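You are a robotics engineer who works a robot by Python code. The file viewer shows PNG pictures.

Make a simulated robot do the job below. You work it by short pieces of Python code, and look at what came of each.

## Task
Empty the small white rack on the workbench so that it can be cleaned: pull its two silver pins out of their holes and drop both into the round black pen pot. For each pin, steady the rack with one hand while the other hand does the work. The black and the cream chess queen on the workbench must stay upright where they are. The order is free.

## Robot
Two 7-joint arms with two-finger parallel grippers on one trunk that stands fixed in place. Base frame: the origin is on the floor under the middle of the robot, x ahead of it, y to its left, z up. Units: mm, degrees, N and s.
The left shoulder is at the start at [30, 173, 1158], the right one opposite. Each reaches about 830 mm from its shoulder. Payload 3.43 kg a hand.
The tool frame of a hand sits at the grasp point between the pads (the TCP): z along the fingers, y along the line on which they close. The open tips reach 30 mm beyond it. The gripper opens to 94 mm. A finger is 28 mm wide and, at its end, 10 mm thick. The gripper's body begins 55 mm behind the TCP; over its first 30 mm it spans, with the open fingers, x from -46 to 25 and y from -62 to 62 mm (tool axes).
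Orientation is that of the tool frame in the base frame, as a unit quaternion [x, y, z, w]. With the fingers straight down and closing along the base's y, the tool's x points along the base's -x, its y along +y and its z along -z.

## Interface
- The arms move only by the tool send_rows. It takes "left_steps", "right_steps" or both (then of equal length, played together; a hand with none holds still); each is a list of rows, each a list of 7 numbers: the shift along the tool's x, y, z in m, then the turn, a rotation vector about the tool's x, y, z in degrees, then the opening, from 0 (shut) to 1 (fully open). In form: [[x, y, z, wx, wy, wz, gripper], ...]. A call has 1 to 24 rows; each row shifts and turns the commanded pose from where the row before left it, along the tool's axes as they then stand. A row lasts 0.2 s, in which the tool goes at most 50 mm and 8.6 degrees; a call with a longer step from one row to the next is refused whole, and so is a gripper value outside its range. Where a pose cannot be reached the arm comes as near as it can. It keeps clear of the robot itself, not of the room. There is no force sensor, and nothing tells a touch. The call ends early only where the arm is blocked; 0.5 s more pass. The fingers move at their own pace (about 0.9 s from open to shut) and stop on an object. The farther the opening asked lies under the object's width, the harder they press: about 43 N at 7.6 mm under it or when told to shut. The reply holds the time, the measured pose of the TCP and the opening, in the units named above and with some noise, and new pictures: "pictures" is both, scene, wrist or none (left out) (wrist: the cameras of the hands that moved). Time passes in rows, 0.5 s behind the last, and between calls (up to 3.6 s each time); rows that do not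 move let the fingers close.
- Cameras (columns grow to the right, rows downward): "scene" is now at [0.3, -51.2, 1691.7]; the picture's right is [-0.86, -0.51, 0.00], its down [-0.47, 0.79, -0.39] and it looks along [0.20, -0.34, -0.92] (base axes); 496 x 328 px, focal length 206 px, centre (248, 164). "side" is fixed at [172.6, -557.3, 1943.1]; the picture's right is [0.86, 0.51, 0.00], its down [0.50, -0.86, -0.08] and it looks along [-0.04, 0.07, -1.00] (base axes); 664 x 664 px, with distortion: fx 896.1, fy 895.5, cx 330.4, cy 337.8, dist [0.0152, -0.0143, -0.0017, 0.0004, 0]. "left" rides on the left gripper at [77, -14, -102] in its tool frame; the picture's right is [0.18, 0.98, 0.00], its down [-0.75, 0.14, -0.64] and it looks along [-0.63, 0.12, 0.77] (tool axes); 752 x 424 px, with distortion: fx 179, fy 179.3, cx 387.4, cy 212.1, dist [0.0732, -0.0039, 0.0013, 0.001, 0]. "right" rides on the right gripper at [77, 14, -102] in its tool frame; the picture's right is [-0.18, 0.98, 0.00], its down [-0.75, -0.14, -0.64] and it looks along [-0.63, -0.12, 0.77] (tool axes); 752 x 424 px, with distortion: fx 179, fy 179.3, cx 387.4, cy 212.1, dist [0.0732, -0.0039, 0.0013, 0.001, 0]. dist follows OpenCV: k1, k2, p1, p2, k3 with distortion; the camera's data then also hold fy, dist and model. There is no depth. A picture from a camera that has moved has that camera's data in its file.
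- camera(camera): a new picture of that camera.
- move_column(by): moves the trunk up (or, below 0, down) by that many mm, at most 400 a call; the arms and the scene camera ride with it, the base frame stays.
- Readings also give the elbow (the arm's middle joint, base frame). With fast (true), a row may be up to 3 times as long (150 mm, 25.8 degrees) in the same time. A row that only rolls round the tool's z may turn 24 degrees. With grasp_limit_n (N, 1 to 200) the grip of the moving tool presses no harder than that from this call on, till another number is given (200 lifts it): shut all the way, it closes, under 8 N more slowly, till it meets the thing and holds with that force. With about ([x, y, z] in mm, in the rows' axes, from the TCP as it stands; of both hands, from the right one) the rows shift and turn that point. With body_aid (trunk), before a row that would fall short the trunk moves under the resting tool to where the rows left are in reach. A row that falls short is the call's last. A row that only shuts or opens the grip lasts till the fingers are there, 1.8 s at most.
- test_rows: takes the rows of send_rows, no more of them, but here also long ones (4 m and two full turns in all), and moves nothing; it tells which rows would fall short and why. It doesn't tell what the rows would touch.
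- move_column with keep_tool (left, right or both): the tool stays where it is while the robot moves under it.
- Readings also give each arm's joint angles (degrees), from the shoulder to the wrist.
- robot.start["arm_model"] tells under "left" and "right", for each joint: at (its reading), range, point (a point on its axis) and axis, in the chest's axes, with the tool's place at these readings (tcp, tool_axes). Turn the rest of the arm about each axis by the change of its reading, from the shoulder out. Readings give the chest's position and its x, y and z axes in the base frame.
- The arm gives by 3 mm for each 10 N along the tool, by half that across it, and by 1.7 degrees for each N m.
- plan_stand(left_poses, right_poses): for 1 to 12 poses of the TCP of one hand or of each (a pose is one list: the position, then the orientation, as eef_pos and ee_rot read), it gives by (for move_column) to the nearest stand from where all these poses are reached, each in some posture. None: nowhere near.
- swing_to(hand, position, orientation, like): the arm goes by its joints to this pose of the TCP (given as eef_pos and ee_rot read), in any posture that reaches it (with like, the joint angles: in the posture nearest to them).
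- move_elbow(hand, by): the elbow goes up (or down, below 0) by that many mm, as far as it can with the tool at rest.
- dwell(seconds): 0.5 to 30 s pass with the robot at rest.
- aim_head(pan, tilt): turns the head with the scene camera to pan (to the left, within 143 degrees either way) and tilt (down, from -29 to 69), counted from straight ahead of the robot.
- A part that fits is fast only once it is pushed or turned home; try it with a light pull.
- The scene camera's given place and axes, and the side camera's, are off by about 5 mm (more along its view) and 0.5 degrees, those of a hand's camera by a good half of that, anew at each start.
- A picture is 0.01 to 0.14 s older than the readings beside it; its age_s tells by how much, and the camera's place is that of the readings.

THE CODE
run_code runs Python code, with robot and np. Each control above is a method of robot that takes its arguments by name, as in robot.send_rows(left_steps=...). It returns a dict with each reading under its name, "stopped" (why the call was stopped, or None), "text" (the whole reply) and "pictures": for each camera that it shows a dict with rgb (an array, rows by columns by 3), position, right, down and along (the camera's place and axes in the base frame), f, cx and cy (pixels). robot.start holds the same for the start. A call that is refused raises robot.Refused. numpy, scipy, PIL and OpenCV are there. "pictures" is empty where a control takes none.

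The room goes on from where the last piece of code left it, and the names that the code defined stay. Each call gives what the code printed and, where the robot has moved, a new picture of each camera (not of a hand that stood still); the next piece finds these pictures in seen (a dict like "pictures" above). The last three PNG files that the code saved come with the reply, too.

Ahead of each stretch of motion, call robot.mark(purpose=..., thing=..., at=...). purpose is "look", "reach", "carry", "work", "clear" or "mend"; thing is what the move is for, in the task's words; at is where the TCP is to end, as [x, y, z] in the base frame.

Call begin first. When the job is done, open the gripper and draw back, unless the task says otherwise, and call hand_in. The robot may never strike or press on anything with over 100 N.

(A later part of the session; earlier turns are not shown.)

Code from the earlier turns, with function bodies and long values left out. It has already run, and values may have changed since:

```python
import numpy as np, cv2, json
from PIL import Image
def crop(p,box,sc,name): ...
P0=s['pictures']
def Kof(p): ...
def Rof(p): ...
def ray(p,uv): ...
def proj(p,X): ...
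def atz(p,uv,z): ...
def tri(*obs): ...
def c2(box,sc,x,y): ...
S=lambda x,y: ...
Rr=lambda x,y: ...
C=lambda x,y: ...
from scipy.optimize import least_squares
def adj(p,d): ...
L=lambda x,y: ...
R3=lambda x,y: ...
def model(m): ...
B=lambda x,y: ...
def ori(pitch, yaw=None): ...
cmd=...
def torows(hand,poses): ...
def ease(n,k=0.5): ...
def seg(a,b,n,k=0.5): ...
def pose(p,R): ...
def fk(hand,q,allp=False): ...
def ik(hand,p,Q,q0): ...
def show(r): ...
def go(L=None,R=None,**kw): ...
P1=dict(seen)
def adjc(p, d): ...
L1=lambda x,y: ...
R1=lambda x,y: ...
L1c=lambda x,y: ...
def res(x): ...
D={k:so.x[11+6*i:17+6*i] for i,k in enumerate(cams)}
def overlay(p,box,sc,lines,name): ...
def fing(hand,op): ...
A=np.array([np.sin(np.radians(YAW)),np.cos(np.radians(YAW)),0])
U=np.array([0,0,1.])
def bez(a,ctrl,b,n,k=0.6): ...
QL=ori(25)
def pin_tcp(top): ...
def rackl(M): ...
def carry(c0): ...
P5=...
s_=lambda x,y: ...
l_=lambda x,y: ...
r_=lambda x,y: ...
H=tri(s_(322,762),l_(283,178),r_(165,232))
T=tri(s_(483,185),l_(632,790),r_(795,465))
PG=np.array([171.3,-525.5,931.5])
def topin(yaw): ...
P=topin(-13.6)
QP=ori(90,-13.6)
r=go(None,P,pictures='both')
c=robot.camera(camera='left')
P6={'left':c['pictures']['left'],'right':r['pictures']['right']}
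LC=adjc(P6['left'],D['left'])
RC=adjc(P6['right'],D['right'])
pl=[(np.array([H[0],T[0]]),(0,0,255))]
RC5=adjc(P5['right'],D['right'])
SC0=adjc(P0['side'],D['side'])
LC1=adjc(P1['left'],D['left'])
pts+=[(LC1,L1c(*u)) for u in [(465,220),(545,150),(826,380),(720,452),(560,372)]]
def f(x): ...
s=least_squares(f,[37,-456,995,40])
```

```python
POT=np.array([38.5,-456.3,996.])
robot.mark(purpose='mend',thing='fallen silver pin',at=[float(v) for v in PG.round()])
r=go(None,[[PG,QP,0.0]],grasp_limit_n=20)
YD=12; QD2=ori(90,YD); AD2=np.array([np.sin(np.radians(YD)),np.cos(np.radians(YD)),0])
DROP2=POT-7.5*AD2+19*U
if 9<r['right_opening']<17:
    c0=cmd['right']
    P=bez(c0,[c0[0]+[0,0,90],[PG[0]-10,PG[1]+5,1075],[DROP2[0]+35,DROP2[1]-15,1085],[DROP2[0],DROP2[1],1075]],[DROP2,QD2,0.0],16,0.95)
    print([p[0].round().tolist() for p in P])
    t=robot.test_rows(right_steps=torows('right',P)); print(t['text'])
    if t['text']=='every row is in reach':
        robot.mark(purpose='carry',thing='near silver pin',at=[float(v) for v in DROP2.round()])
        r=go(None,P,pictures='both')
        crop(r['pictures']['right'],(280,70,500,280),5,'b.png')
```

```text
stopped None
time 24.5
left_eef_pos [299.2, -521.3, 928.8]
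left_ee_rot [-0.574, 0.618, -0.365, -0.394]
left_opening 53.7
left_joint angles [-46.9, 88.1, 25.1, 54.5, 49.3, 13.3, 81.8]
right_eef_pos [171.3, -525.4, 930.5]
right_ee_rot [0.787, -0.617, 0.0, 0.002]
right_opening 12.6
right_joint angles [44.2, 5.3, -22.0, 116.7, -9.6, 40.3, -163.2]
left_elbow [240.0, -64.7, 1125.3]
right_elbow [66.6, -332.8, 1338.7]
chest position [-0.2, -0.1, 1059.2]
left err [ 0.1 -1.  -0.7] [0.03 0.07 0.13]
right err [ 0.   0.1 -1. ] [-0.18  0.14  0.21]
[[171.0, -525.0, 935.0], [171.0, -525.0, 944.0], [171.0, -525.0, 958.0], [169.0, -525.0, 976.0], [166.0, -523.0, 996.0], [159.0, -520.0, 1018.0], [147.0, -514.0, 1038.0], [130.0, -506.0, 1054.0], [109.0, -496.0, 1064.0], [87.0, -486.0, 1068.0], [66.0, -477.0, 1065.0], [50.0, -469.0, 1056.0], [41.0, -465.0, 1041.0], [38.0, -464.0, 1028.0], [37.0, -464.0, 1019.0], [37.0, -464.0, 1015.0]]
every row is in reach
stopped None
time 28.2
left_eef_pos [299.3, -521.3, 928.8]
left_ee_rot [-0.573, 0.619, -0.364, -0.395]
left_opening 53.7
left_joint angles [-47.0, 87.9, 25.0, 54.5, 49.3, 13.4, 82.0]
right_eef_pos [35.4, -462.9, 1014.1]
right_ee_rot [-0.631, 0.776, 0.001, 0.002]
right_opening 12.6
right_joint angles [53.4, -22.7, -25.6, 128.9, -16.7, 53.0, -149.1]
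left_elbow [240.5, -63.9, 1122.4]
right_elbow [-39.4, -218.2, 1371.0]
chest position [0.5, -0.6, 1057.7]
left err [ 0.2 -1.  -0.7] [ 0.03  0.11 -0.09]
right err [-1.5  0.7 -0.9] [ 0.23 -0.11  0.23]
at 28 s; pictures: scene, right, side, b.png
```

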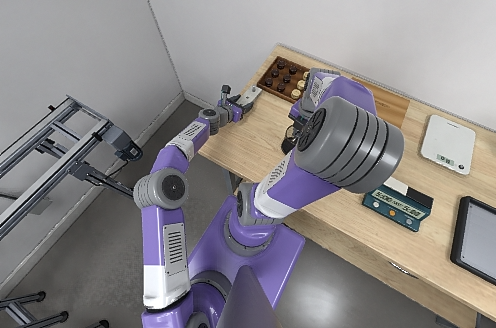

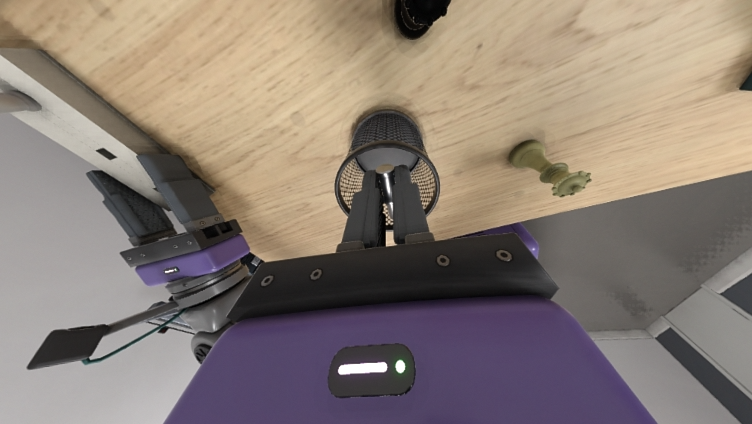

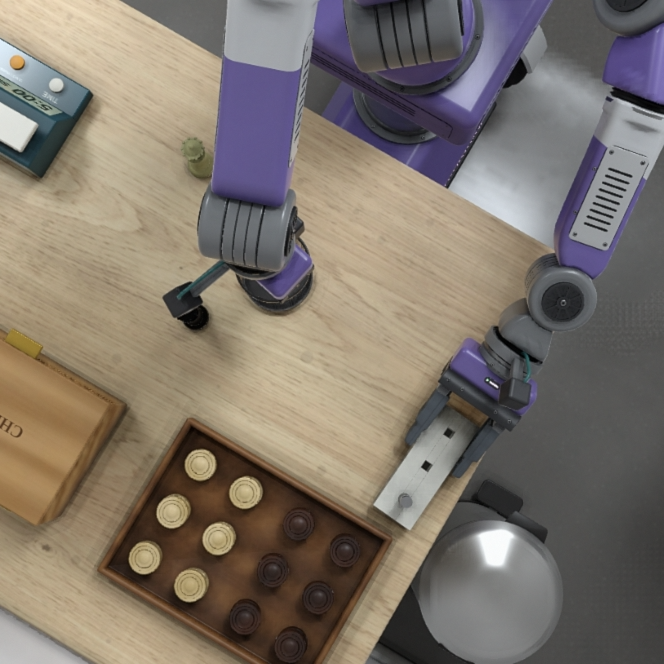

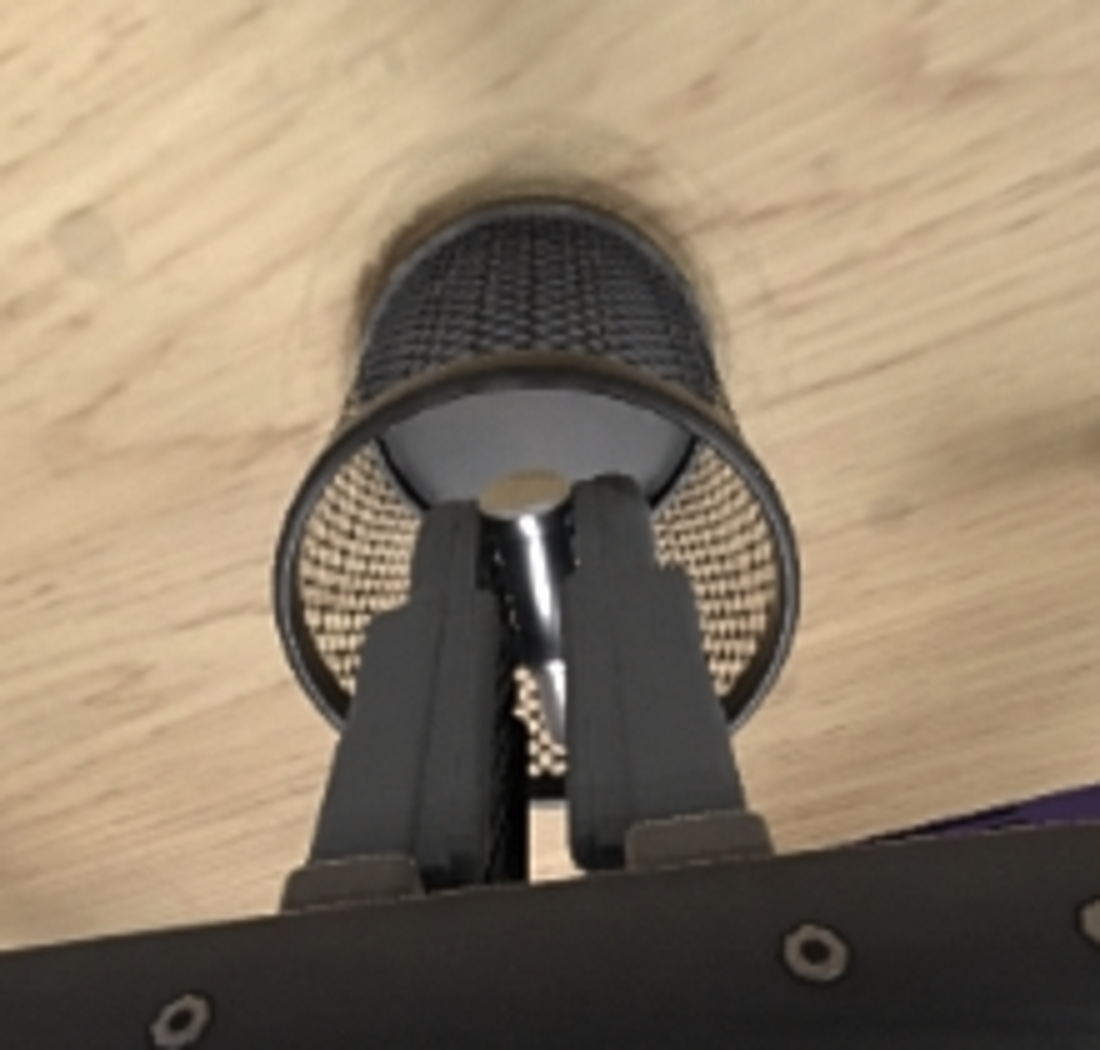

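```python
robot.mark(purpose='clear',thing='near silver pin',at=[float(v) for v in DROP2.round()])
r=go(None,[[DROP2,QD2,0.27]],pictures='wrist')
crop(r['pictures']['right'],(300,90,480,260),5,'a.png')
QF=ori(90); FG=np.array([293.0,-605.7,963.0])
c0=cmd['right']
P=bez(c0,[c0[0]+[0,0,95],[130,-520,1085],[FG[0],FG[1],1085],[FG[0],FG[1],1050]],[FG,QF,0.32],15,0.95)
for i,p in enumerate(P): p[2]=0.27 if i<4 else 0.32
print([p[0].round().tolist() for p in P])
t=robot.test_rows(right_steps=torows('right',P)); print(t['text'])
if t['text']=='every row is in reach':
    robot.mark(purpose='reach',thing='far silver pin',at=[float(v) for v in FG.round()])
    r=go(None,P,pictures='both')
    c=robot.camera(camera='left'); P7={'left':c['pictures']['left'],'right':r['pictures']['right']}
    crop(P7['left'],(320,20,480,240),5,'b.png'); crop(P7['right'],(310,120,470,270),6,'c.png')
```

```text
stopped None
time 28.9
left_eef_pos [299.2, -521.4, 928.8]
left_ee_rot [-0.574, 0.618, -0.365, -0.394]
left_opening 53.7
left_joint angles [-47.0, 88.0, 25.1, 54.6, 49.3, 13.3, 82.0]
right_eef_pos [35.5, -462.9, 1013.9]
right_ee_rot [-0.631, 0.776, 0.001, 0.002]
right_opening 25.4
right_joint angles [53.3, -22.7, -25.6, 129.0, -16.7, 53.0, -149.1]
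left_elbow [240.5, -63.9, 1122.4]
right_elbow [-39.4, -218.2, 1371.0]
chest position [0.5, -0.6, 1057.7]
left err [ 0.1 -1.1 -0.7] [0.03 0.07 0.13]
right err [-1.4  0.7 -1.1] [ 0.23 -0.11  0.23]
[[37.0, -464.0, 1021.0], [39.0, -465.0, 1036.0], [48.0, -470.0, 1055.0], [69.0, -482.0, 1071.0], [97.0, -498.0, 1079.0], [129.0, -516.0, 1082.0], [163.0, -535.0, 1081.0], [197.0, -554.0, 1077.0], [230.0, -572.0, 1069.0], [260.0, -588.0, 1055.0], [282.0, -600.0, 1033.0], [291.0, -605.0, 1007.0], [293.0, -606.0, 984.0], [293.0, -606.0, 969.0], [293.0, -606.0, 963.0]]
every row is in reach
stopped None
time 32.6
left_eef_pos [299.2, -521.4, 928.8]
left_ee_rot [-0.574, 0.618, -0.365, -0.394]
left_opening 53.7
left_joint angles [-47.0, 88.0, 25.1, 54.6, 49.3, 13.3, 81.9]
right_eef_pos [292.5, -603.9, 963.0]
right_ee_rot [-0.678, 0.735, 0.001, 0.0]
right_opening 29.5
right_joint angles [45.2, 22.5, -12.8, 81.4, -7.3, 60.1, -139.0]
left_elbow [240.5, -63.9, 1122.4]
right_elbow [133.4, -380.5, 1285.1]
chest position [0.5, -0.7, 1057.7]
left err [ 0.1 -1.1 -0.7] [0.03 0.07 0.13]
right err [-0.5  1.8  0. ] [ 0.08  0.08 -0.22]
at 33 s; pictures: scene, right, side, a.png, b.png, c.png
```

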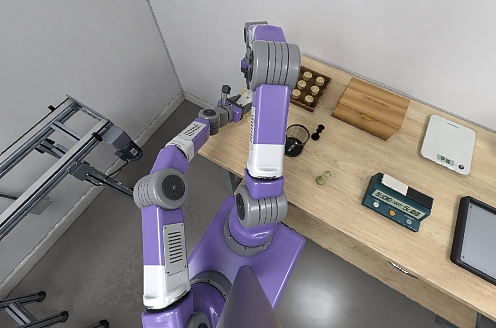

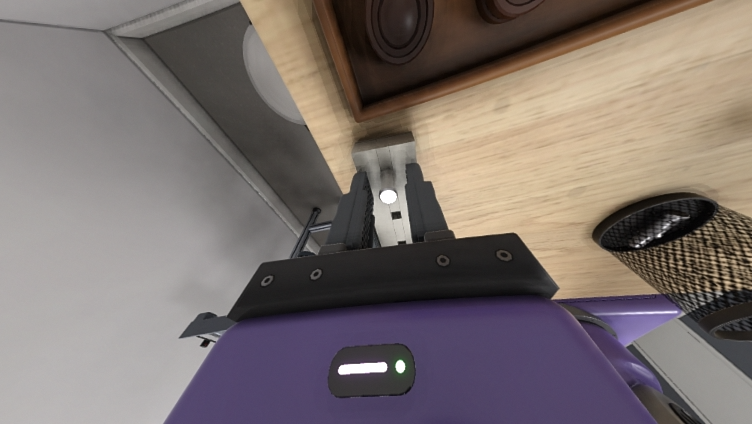

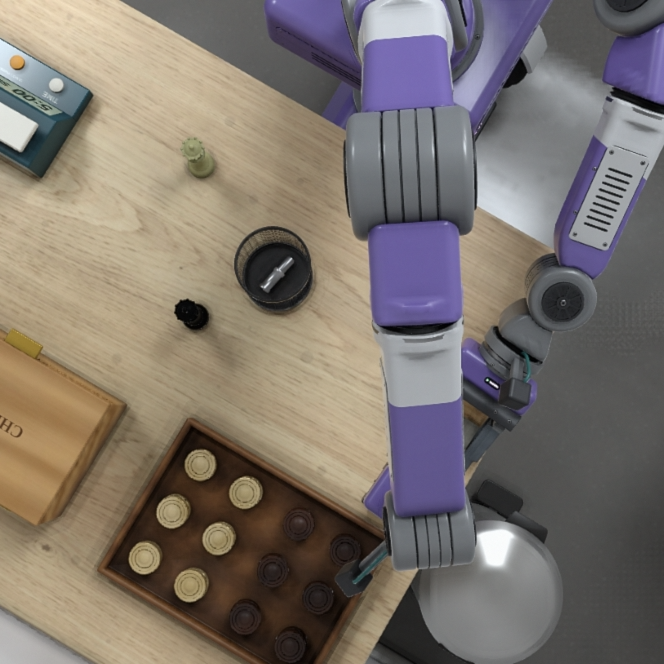

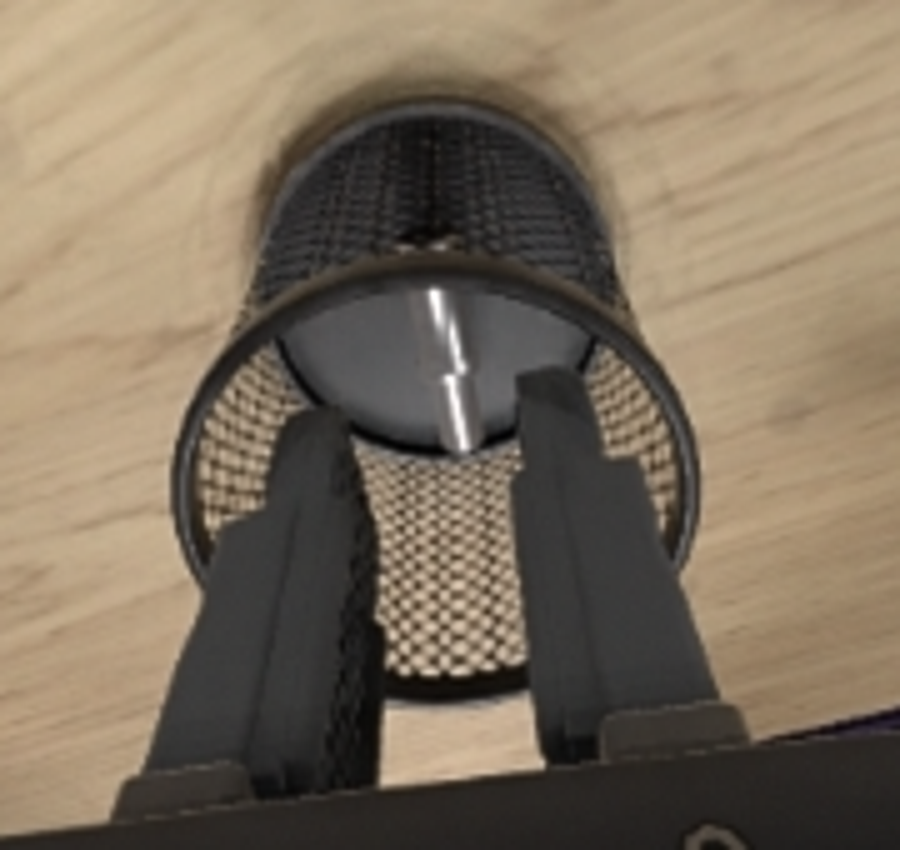

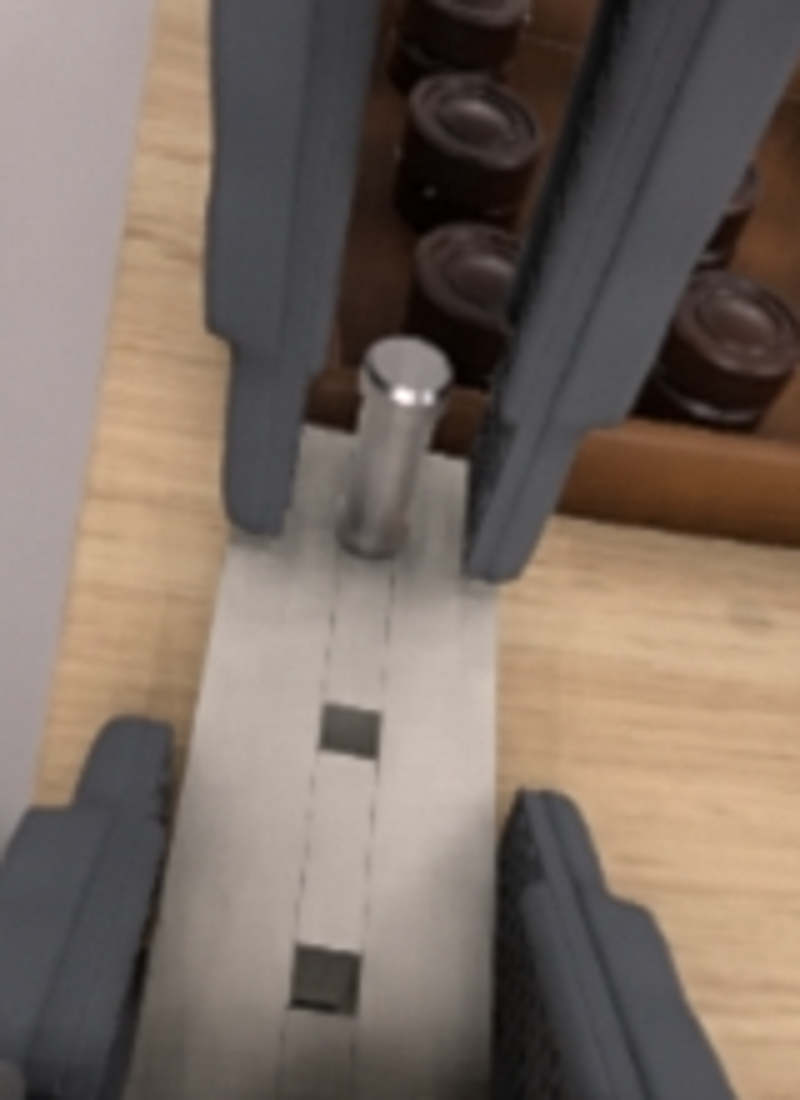

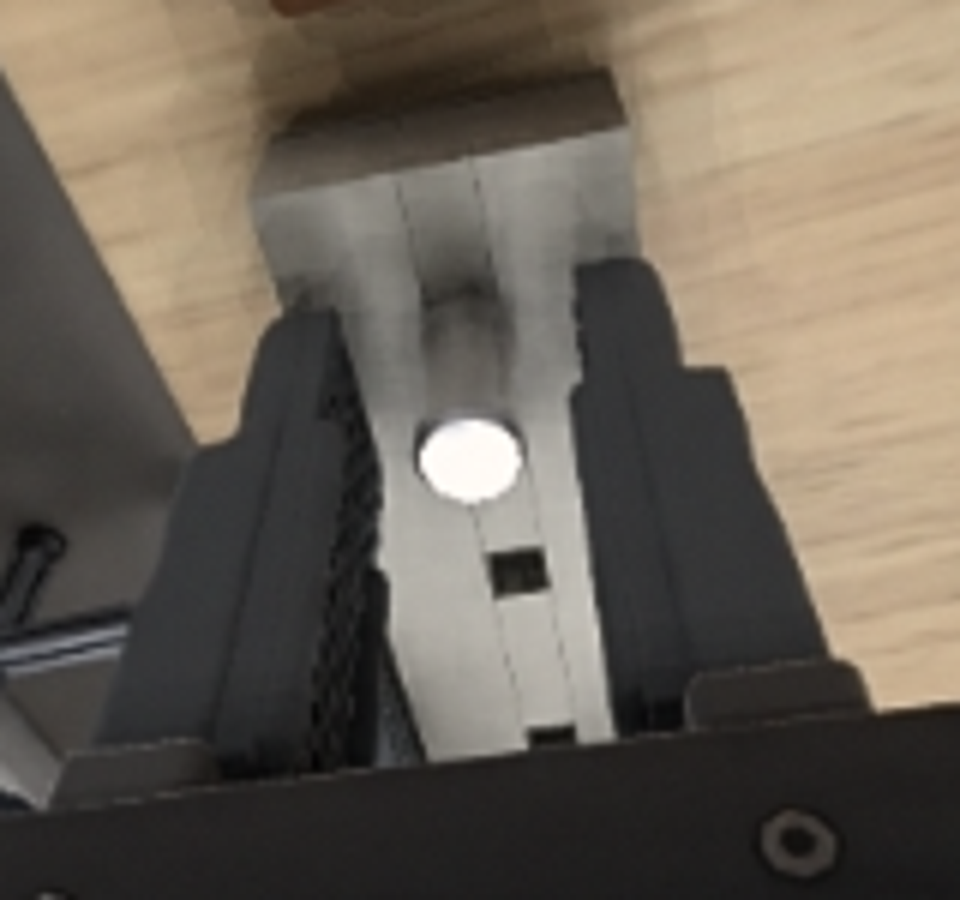

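```python
robot.mark(purpose='work',thing='far silver pin',at=[float(v) for v in (FG+12*U).round()])
P=[[FG,QF,0.0]]+[[FG+h*U,QF,0.0] for h in(2,5,8.5,12)]
r=go(None,P,grasp_limit_n=32,pictures='both')
c=robot.camera(camera='left'); P8={'left':c['pictures']['left'],'right':r['pictures']['right']}
crop(P8['left'],(320,20,480,240),5,'b.png'); crop(P8['right'],(310,120,470,270),6,'c.png')
```

```text
stopped None
time 34.8
left_eef_pos [299.6, -521.9, 928.9]
left_ee_rot [-0.575, 0.617, -0.365, -0.394]
left_opening 53.7
left_joint angles [-47.0, 88.0, 25.1, 54.4, 49.4, 13.1, 82.0]
right_eef_pos [293.2, -605.4, 974.2]
right_ee_rot [-0.678, 0.735, 0.002, 0.0]
right_opening 12.9
right_joint angles [45.1, 22.0, -12.7, 79.8, -7.2, 62.4, -139.1]
left_elbow [238.3, -64.5, 1123.1]
right_elbow [129.8, -377.5, 1288.6]
chest position [0.5, -0.7, 1057.7]
left err [ 0.5 -1.6 -0.6] [0.03 0.15 0.27]
right err [ 0.2  0.3 -0.8] [ 0.17  0.16 -0.22]
at 35 s; pictures: scene, right, side, b.png, c.png
```

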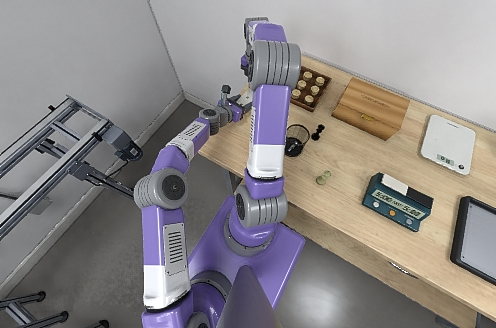

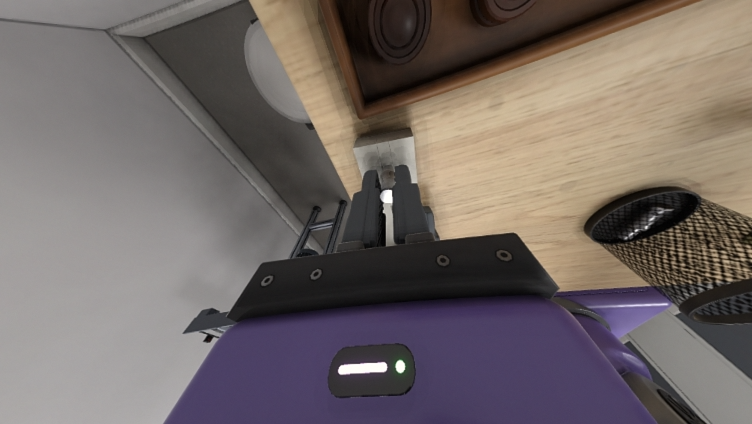

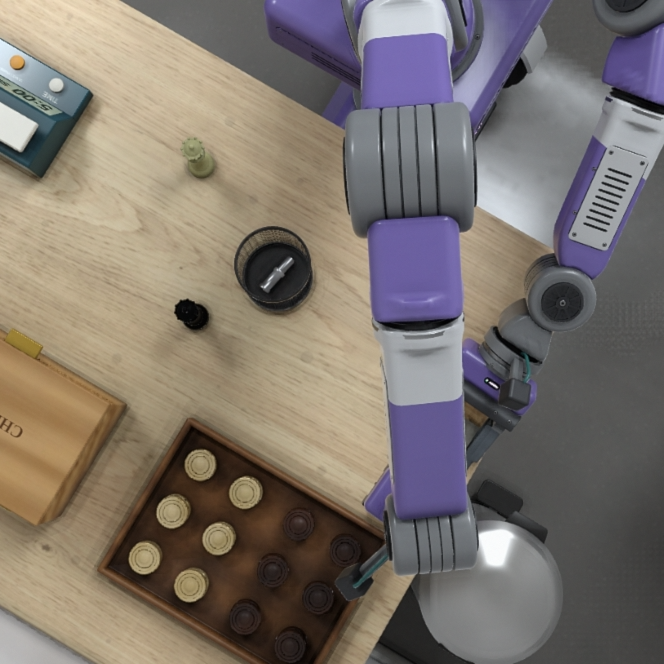

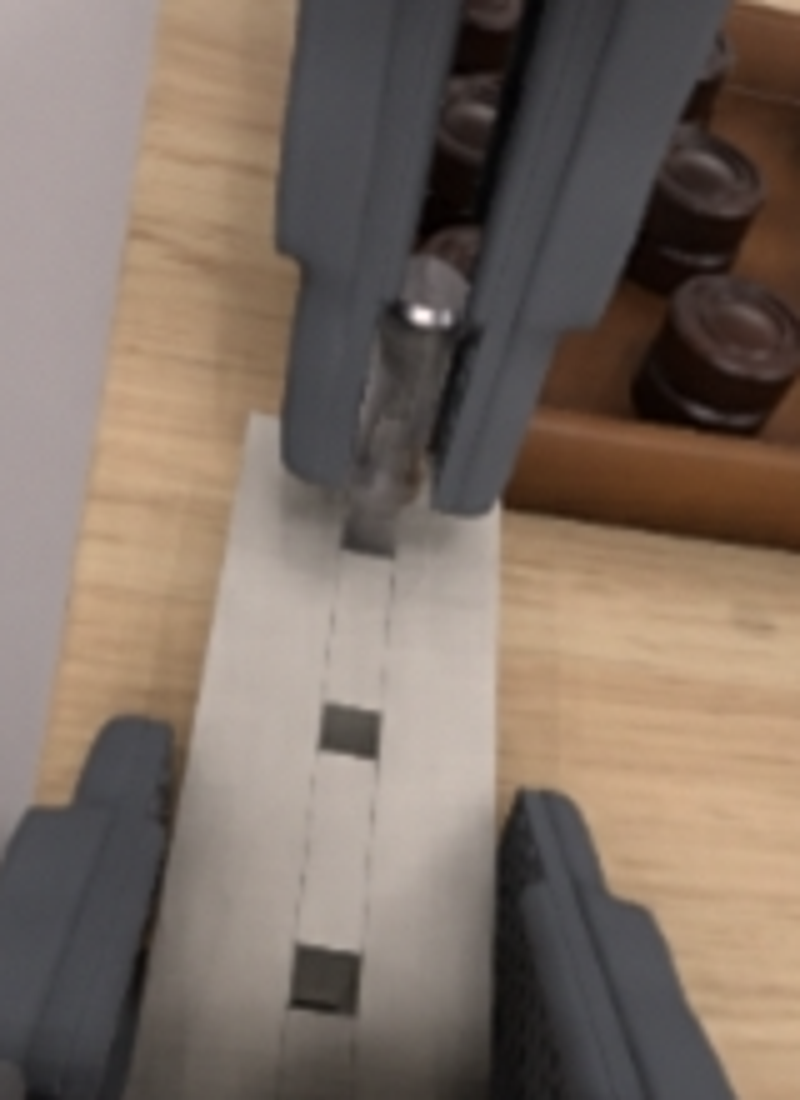

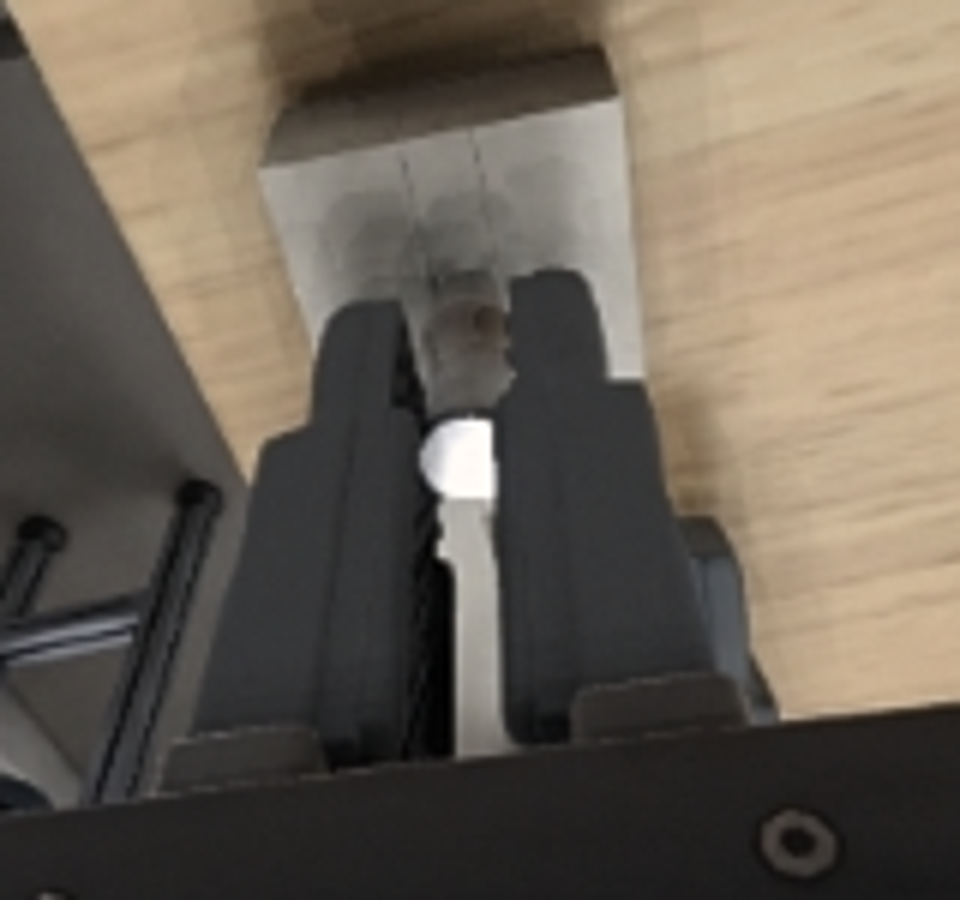

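```python
DROP3=POT+19*U+np.array([1.0,-0.5,0])
P1_=[[FG+h*U,QF,0.0] for h in(17,24,33)]
c0=P1_[-1]
P2_=bez(c0,[c0[0]+[0,0,70],[200,-555,1090],[DROP3[0]+10,DROP3[1]-5,1125],[DROP3[0],DROP3[1],1110]],[DROP3,QD2,0.0],17,0.75)
P=P1_+P2_
print([p[0].round().tolist() for p in P])
t=robot.test_rows(right_steps=torows('right',P)); print(t['text'])
if t['text']=='every row is in reach':
    robot.mark(purpose='carry',thing='far silver pin',at=[float(v) for v in DROP3.round()])
    r=go(None,P,grasp_limit_n=20,pictures='both')
    crop(r['pictures']['right'],(280,70,500,280),5,'b.png')
```

```text
[[293.0, -606.0, 980.0], [293.0, -606.0, 987.0], [293.0, -606.0, 996.0], [292.0, -605.0, 1005.0], [289.0, -603.0, 1018.0], [279.0, -598.0, 1033.0], [264.0, -589.0, 1048.0], [245.0, -578.0, 1061.0], [222.0, -565.0, 1072.0], [197.0, -550.0, 1081.0], [171.0, -535.0, 1089.0], [144.0, -519.0, 1094.0], [117.0, -503.0, 1098.0], [91.0, -487.0, 1098.0], [67.0, -473.0, 1093.0], [49.0, -463.0, 1077.0], [42.0, -458.0, 1056.0], [40.0, -457.0, 1038.0], [40.0, -457.0, 1024.0], [40.0, -457.0, 1015.0]]
every row is in reach
stopped None
time 39.2
left_eef_pos [299.2, -521.4, 928.8]
left_ee_rot [-0.574, 0.618, -0.365, -0.394]
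left_opening 53.7
left_joint angles [-47.0, 87.9, 25.0, 54.6, 49.3, 13.4, 82.0]
right_eef_pos [39.2, -455.3, 1013.0]
right_ee_rot [-0.631, 0.775, 0.001, 0.002]
right_opening 13.0
right_joint angles [52.7, -23.9, -24.8, 130.2, -17.5, 53.2, -147.5]
left_elbow [240.3, -65.7, 1125.0]
right_elbow [-41.0, -211.4, 1370.8]
chest position [0.4, 0.0, 1057.5]
left err [ 0.1 -1.1 -0.7] [0.03 0.07 0.13]
right err [-0.3  1.5 -2. ] [ 0.23 -0.11  0.3 ]
at 39 s; pictures: scene, right, side, b.png
```

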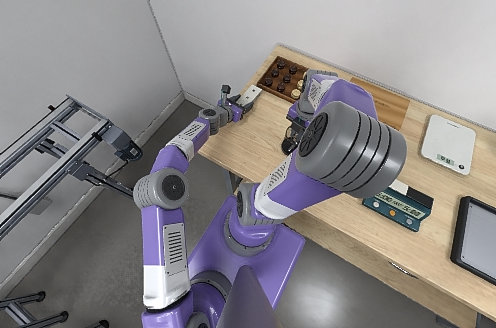

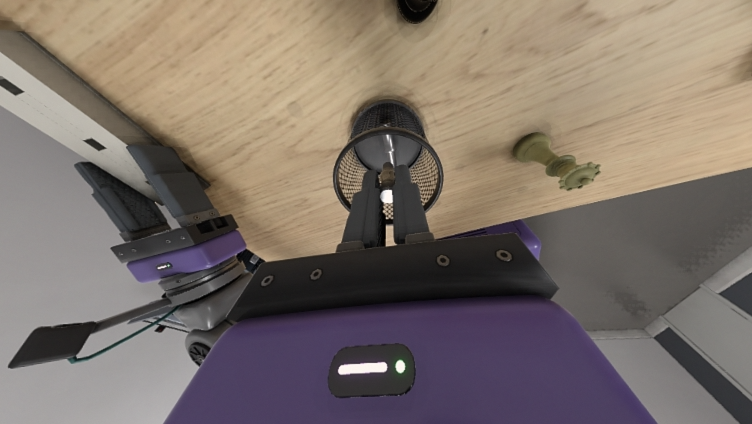

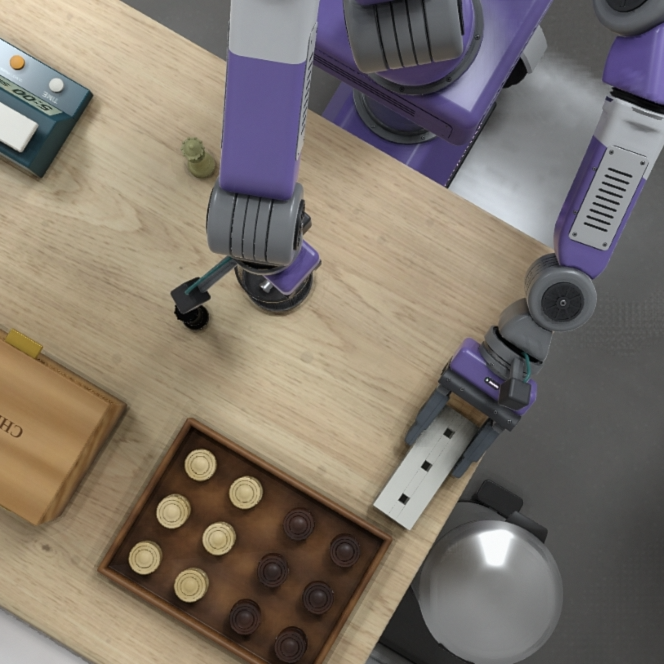

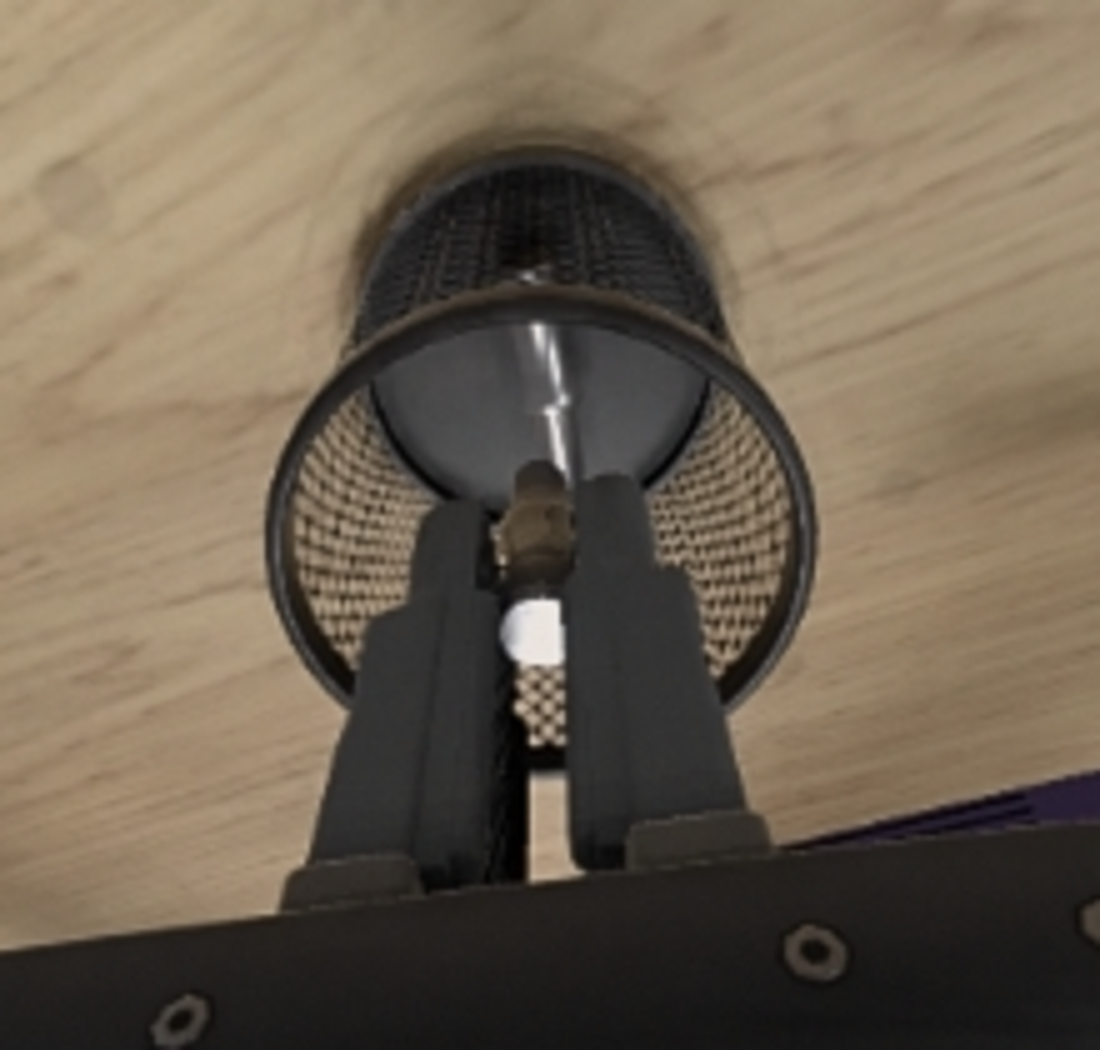

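```python
l0=cmd['left']; c0=cmd['right']
LE=np.array([308,-415,1015.]); RE=np.array([185,-510,1125.])
Lp=[[l0[0],QL,0.8]]+bez([l0[0],QL,0.8],[l0[0]+35*A+35*U],[LE,QL,1.0],10,0.9)
Rq=bez([c0[0],QD2,0.27],[c0[0]+[0,0,85],[70,-470,1120]],[RE,QD2,1.0],10,0.9)
for i,p in enumerate(Rq): p[2]=0.27 if i<4 else 1.0
Rp=[[c0[0],QD2,0.27]]+Rq
print([p[0].round().tolist() for p in Rp])
t=robot.test_rows(left_steps=torows('left',Lp),right_steps=torows('right',Rp)); print(t['text'])
if t['text']=='every row is in reach':
    robot.mark(purpose='clear',thing='far silver pin and small white rack',at=[float(v) for v in RE])
    r=go(Lp,Rp)
    c=robot.camera(camera='side'); PE=c['pictures']['side']
    crop(PE,(160,120,340,345),5,'a.png')
    a=np.array(P0['side']['rgb']).astype(float); b=np.array(PE['rgb']).astype(float)
    Image.fromarray(((a+b)/2).astype(np.uint8)).resize((1100,1100),Image.BICUBIC).save('b.png')
```

```text
[[40.0, -457.0, 1015.0], [40.0, -457.0, 1023.0], [41.0, -457.0, 1040.0], [45.0, -459.0, 1064.0], [58.0, -464.0, 1090.0], [82.0, -473.0, 1108.0], [111.0, -484.0, 1117.0], [138.0, -494.0, 1121.0], [161.0, -502.0, 1124.0], [178.0, -507.0, 1125.0], [185.0, -510.0, 1125.0]]
every row is in reach
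stopped None
time 42.2
left_eef_pos [306.9, -415.7, 1014.4]
left_ee_rot [-0.572, 0.619, -0.366, -0.395]
left_opening 91.6
left_joint angles [-30.1, 66.5, 35.9, 87.0, 50.1, 5.7, 75.4]
right_eef_pos [187.0, -509.7, 1125.0]
right_ee_rot [-0.628, 0.778, 0.001, 0.0]
right_opening 93.8
right_joint angles [45.3, -10.6, -7.8, 98.1, -13.6, 76.5, -129.7]
left_elbow [283.9, 45.4, 1212.7]
right_elbow [11.3, -268.0, 1365.1]
chest position [0.5, 0.2, 1057.5]
left err [-1.1 -0.7 -0.6] [-0.16 -0.06 -0.07]
right err [2.  0.3 0. ] [ 0.09  0.07 -0.18]
at 42 s; pictures: scene, right, left, side, a.png, b.png
```

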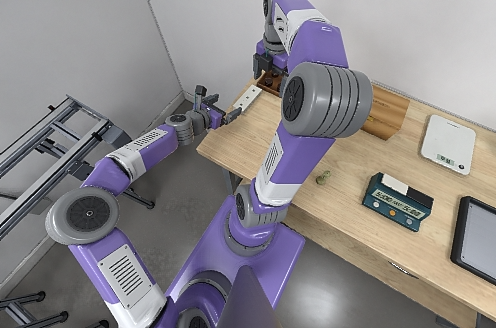

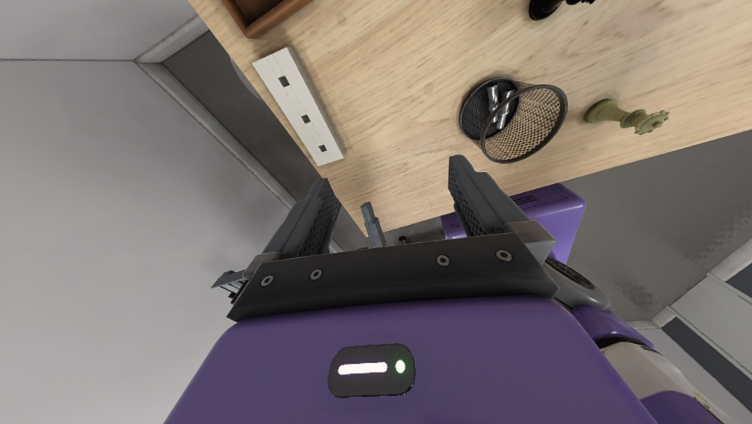

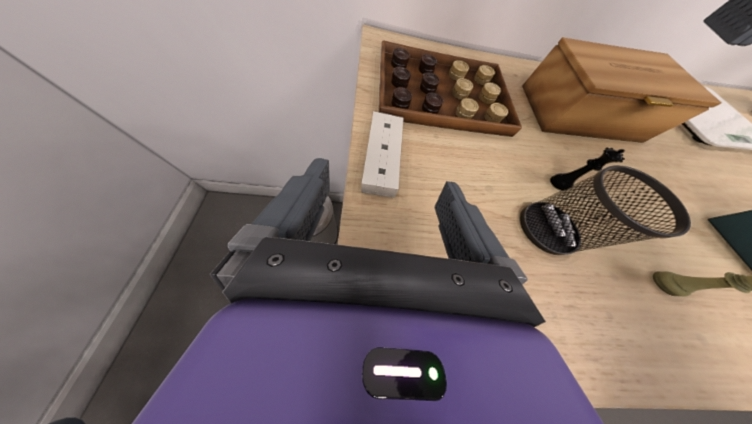

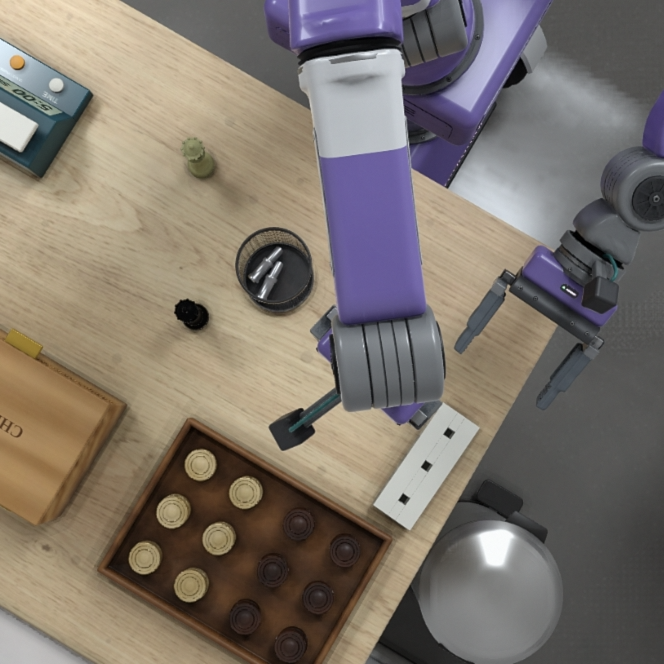

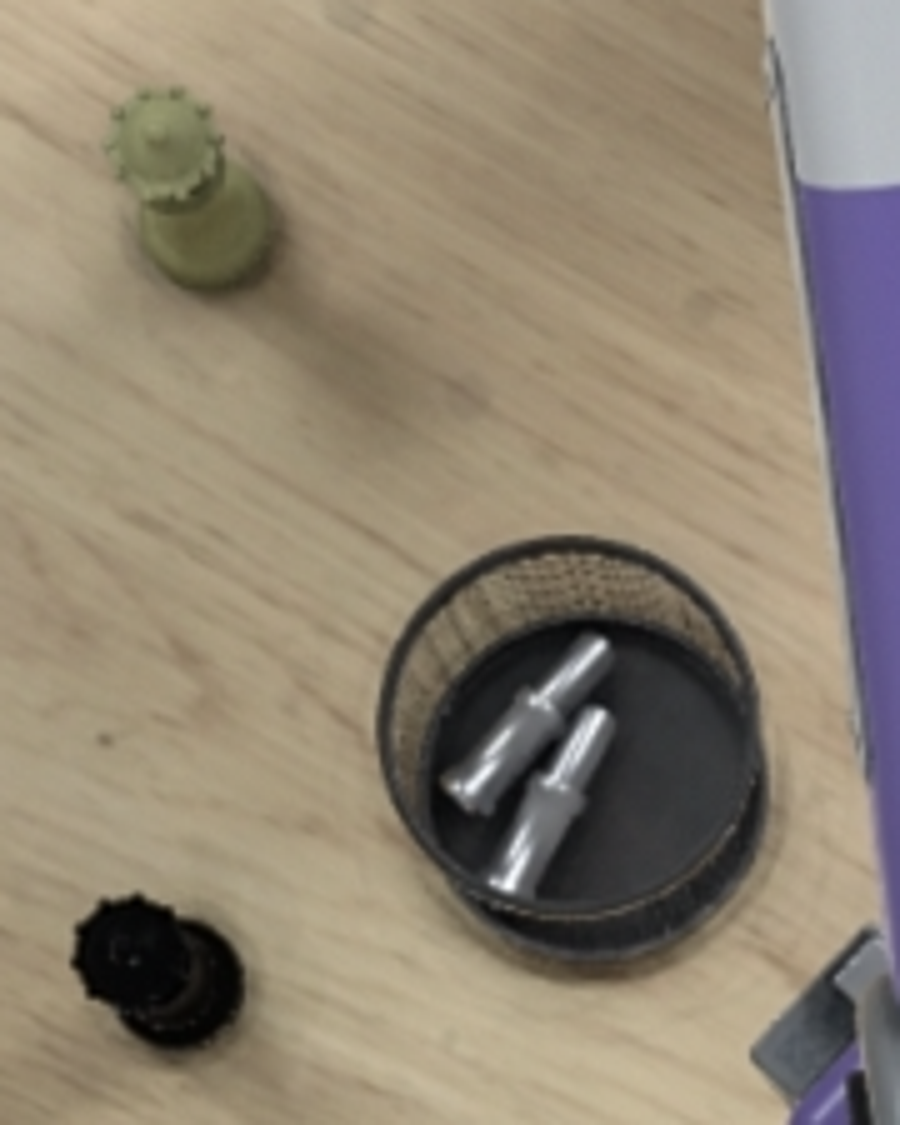

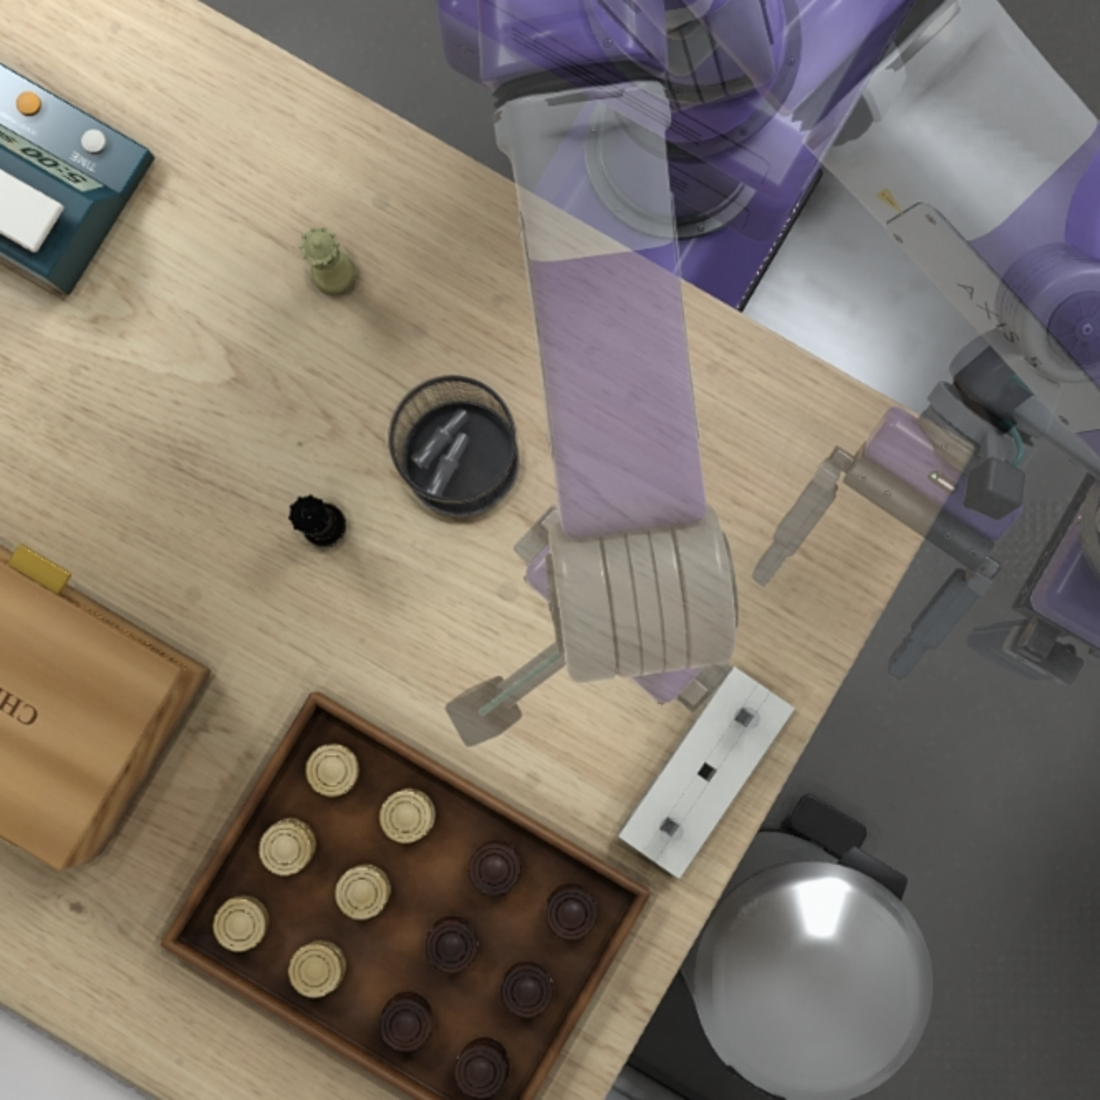

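Request:
hand_in()

```text
Handed in.
```

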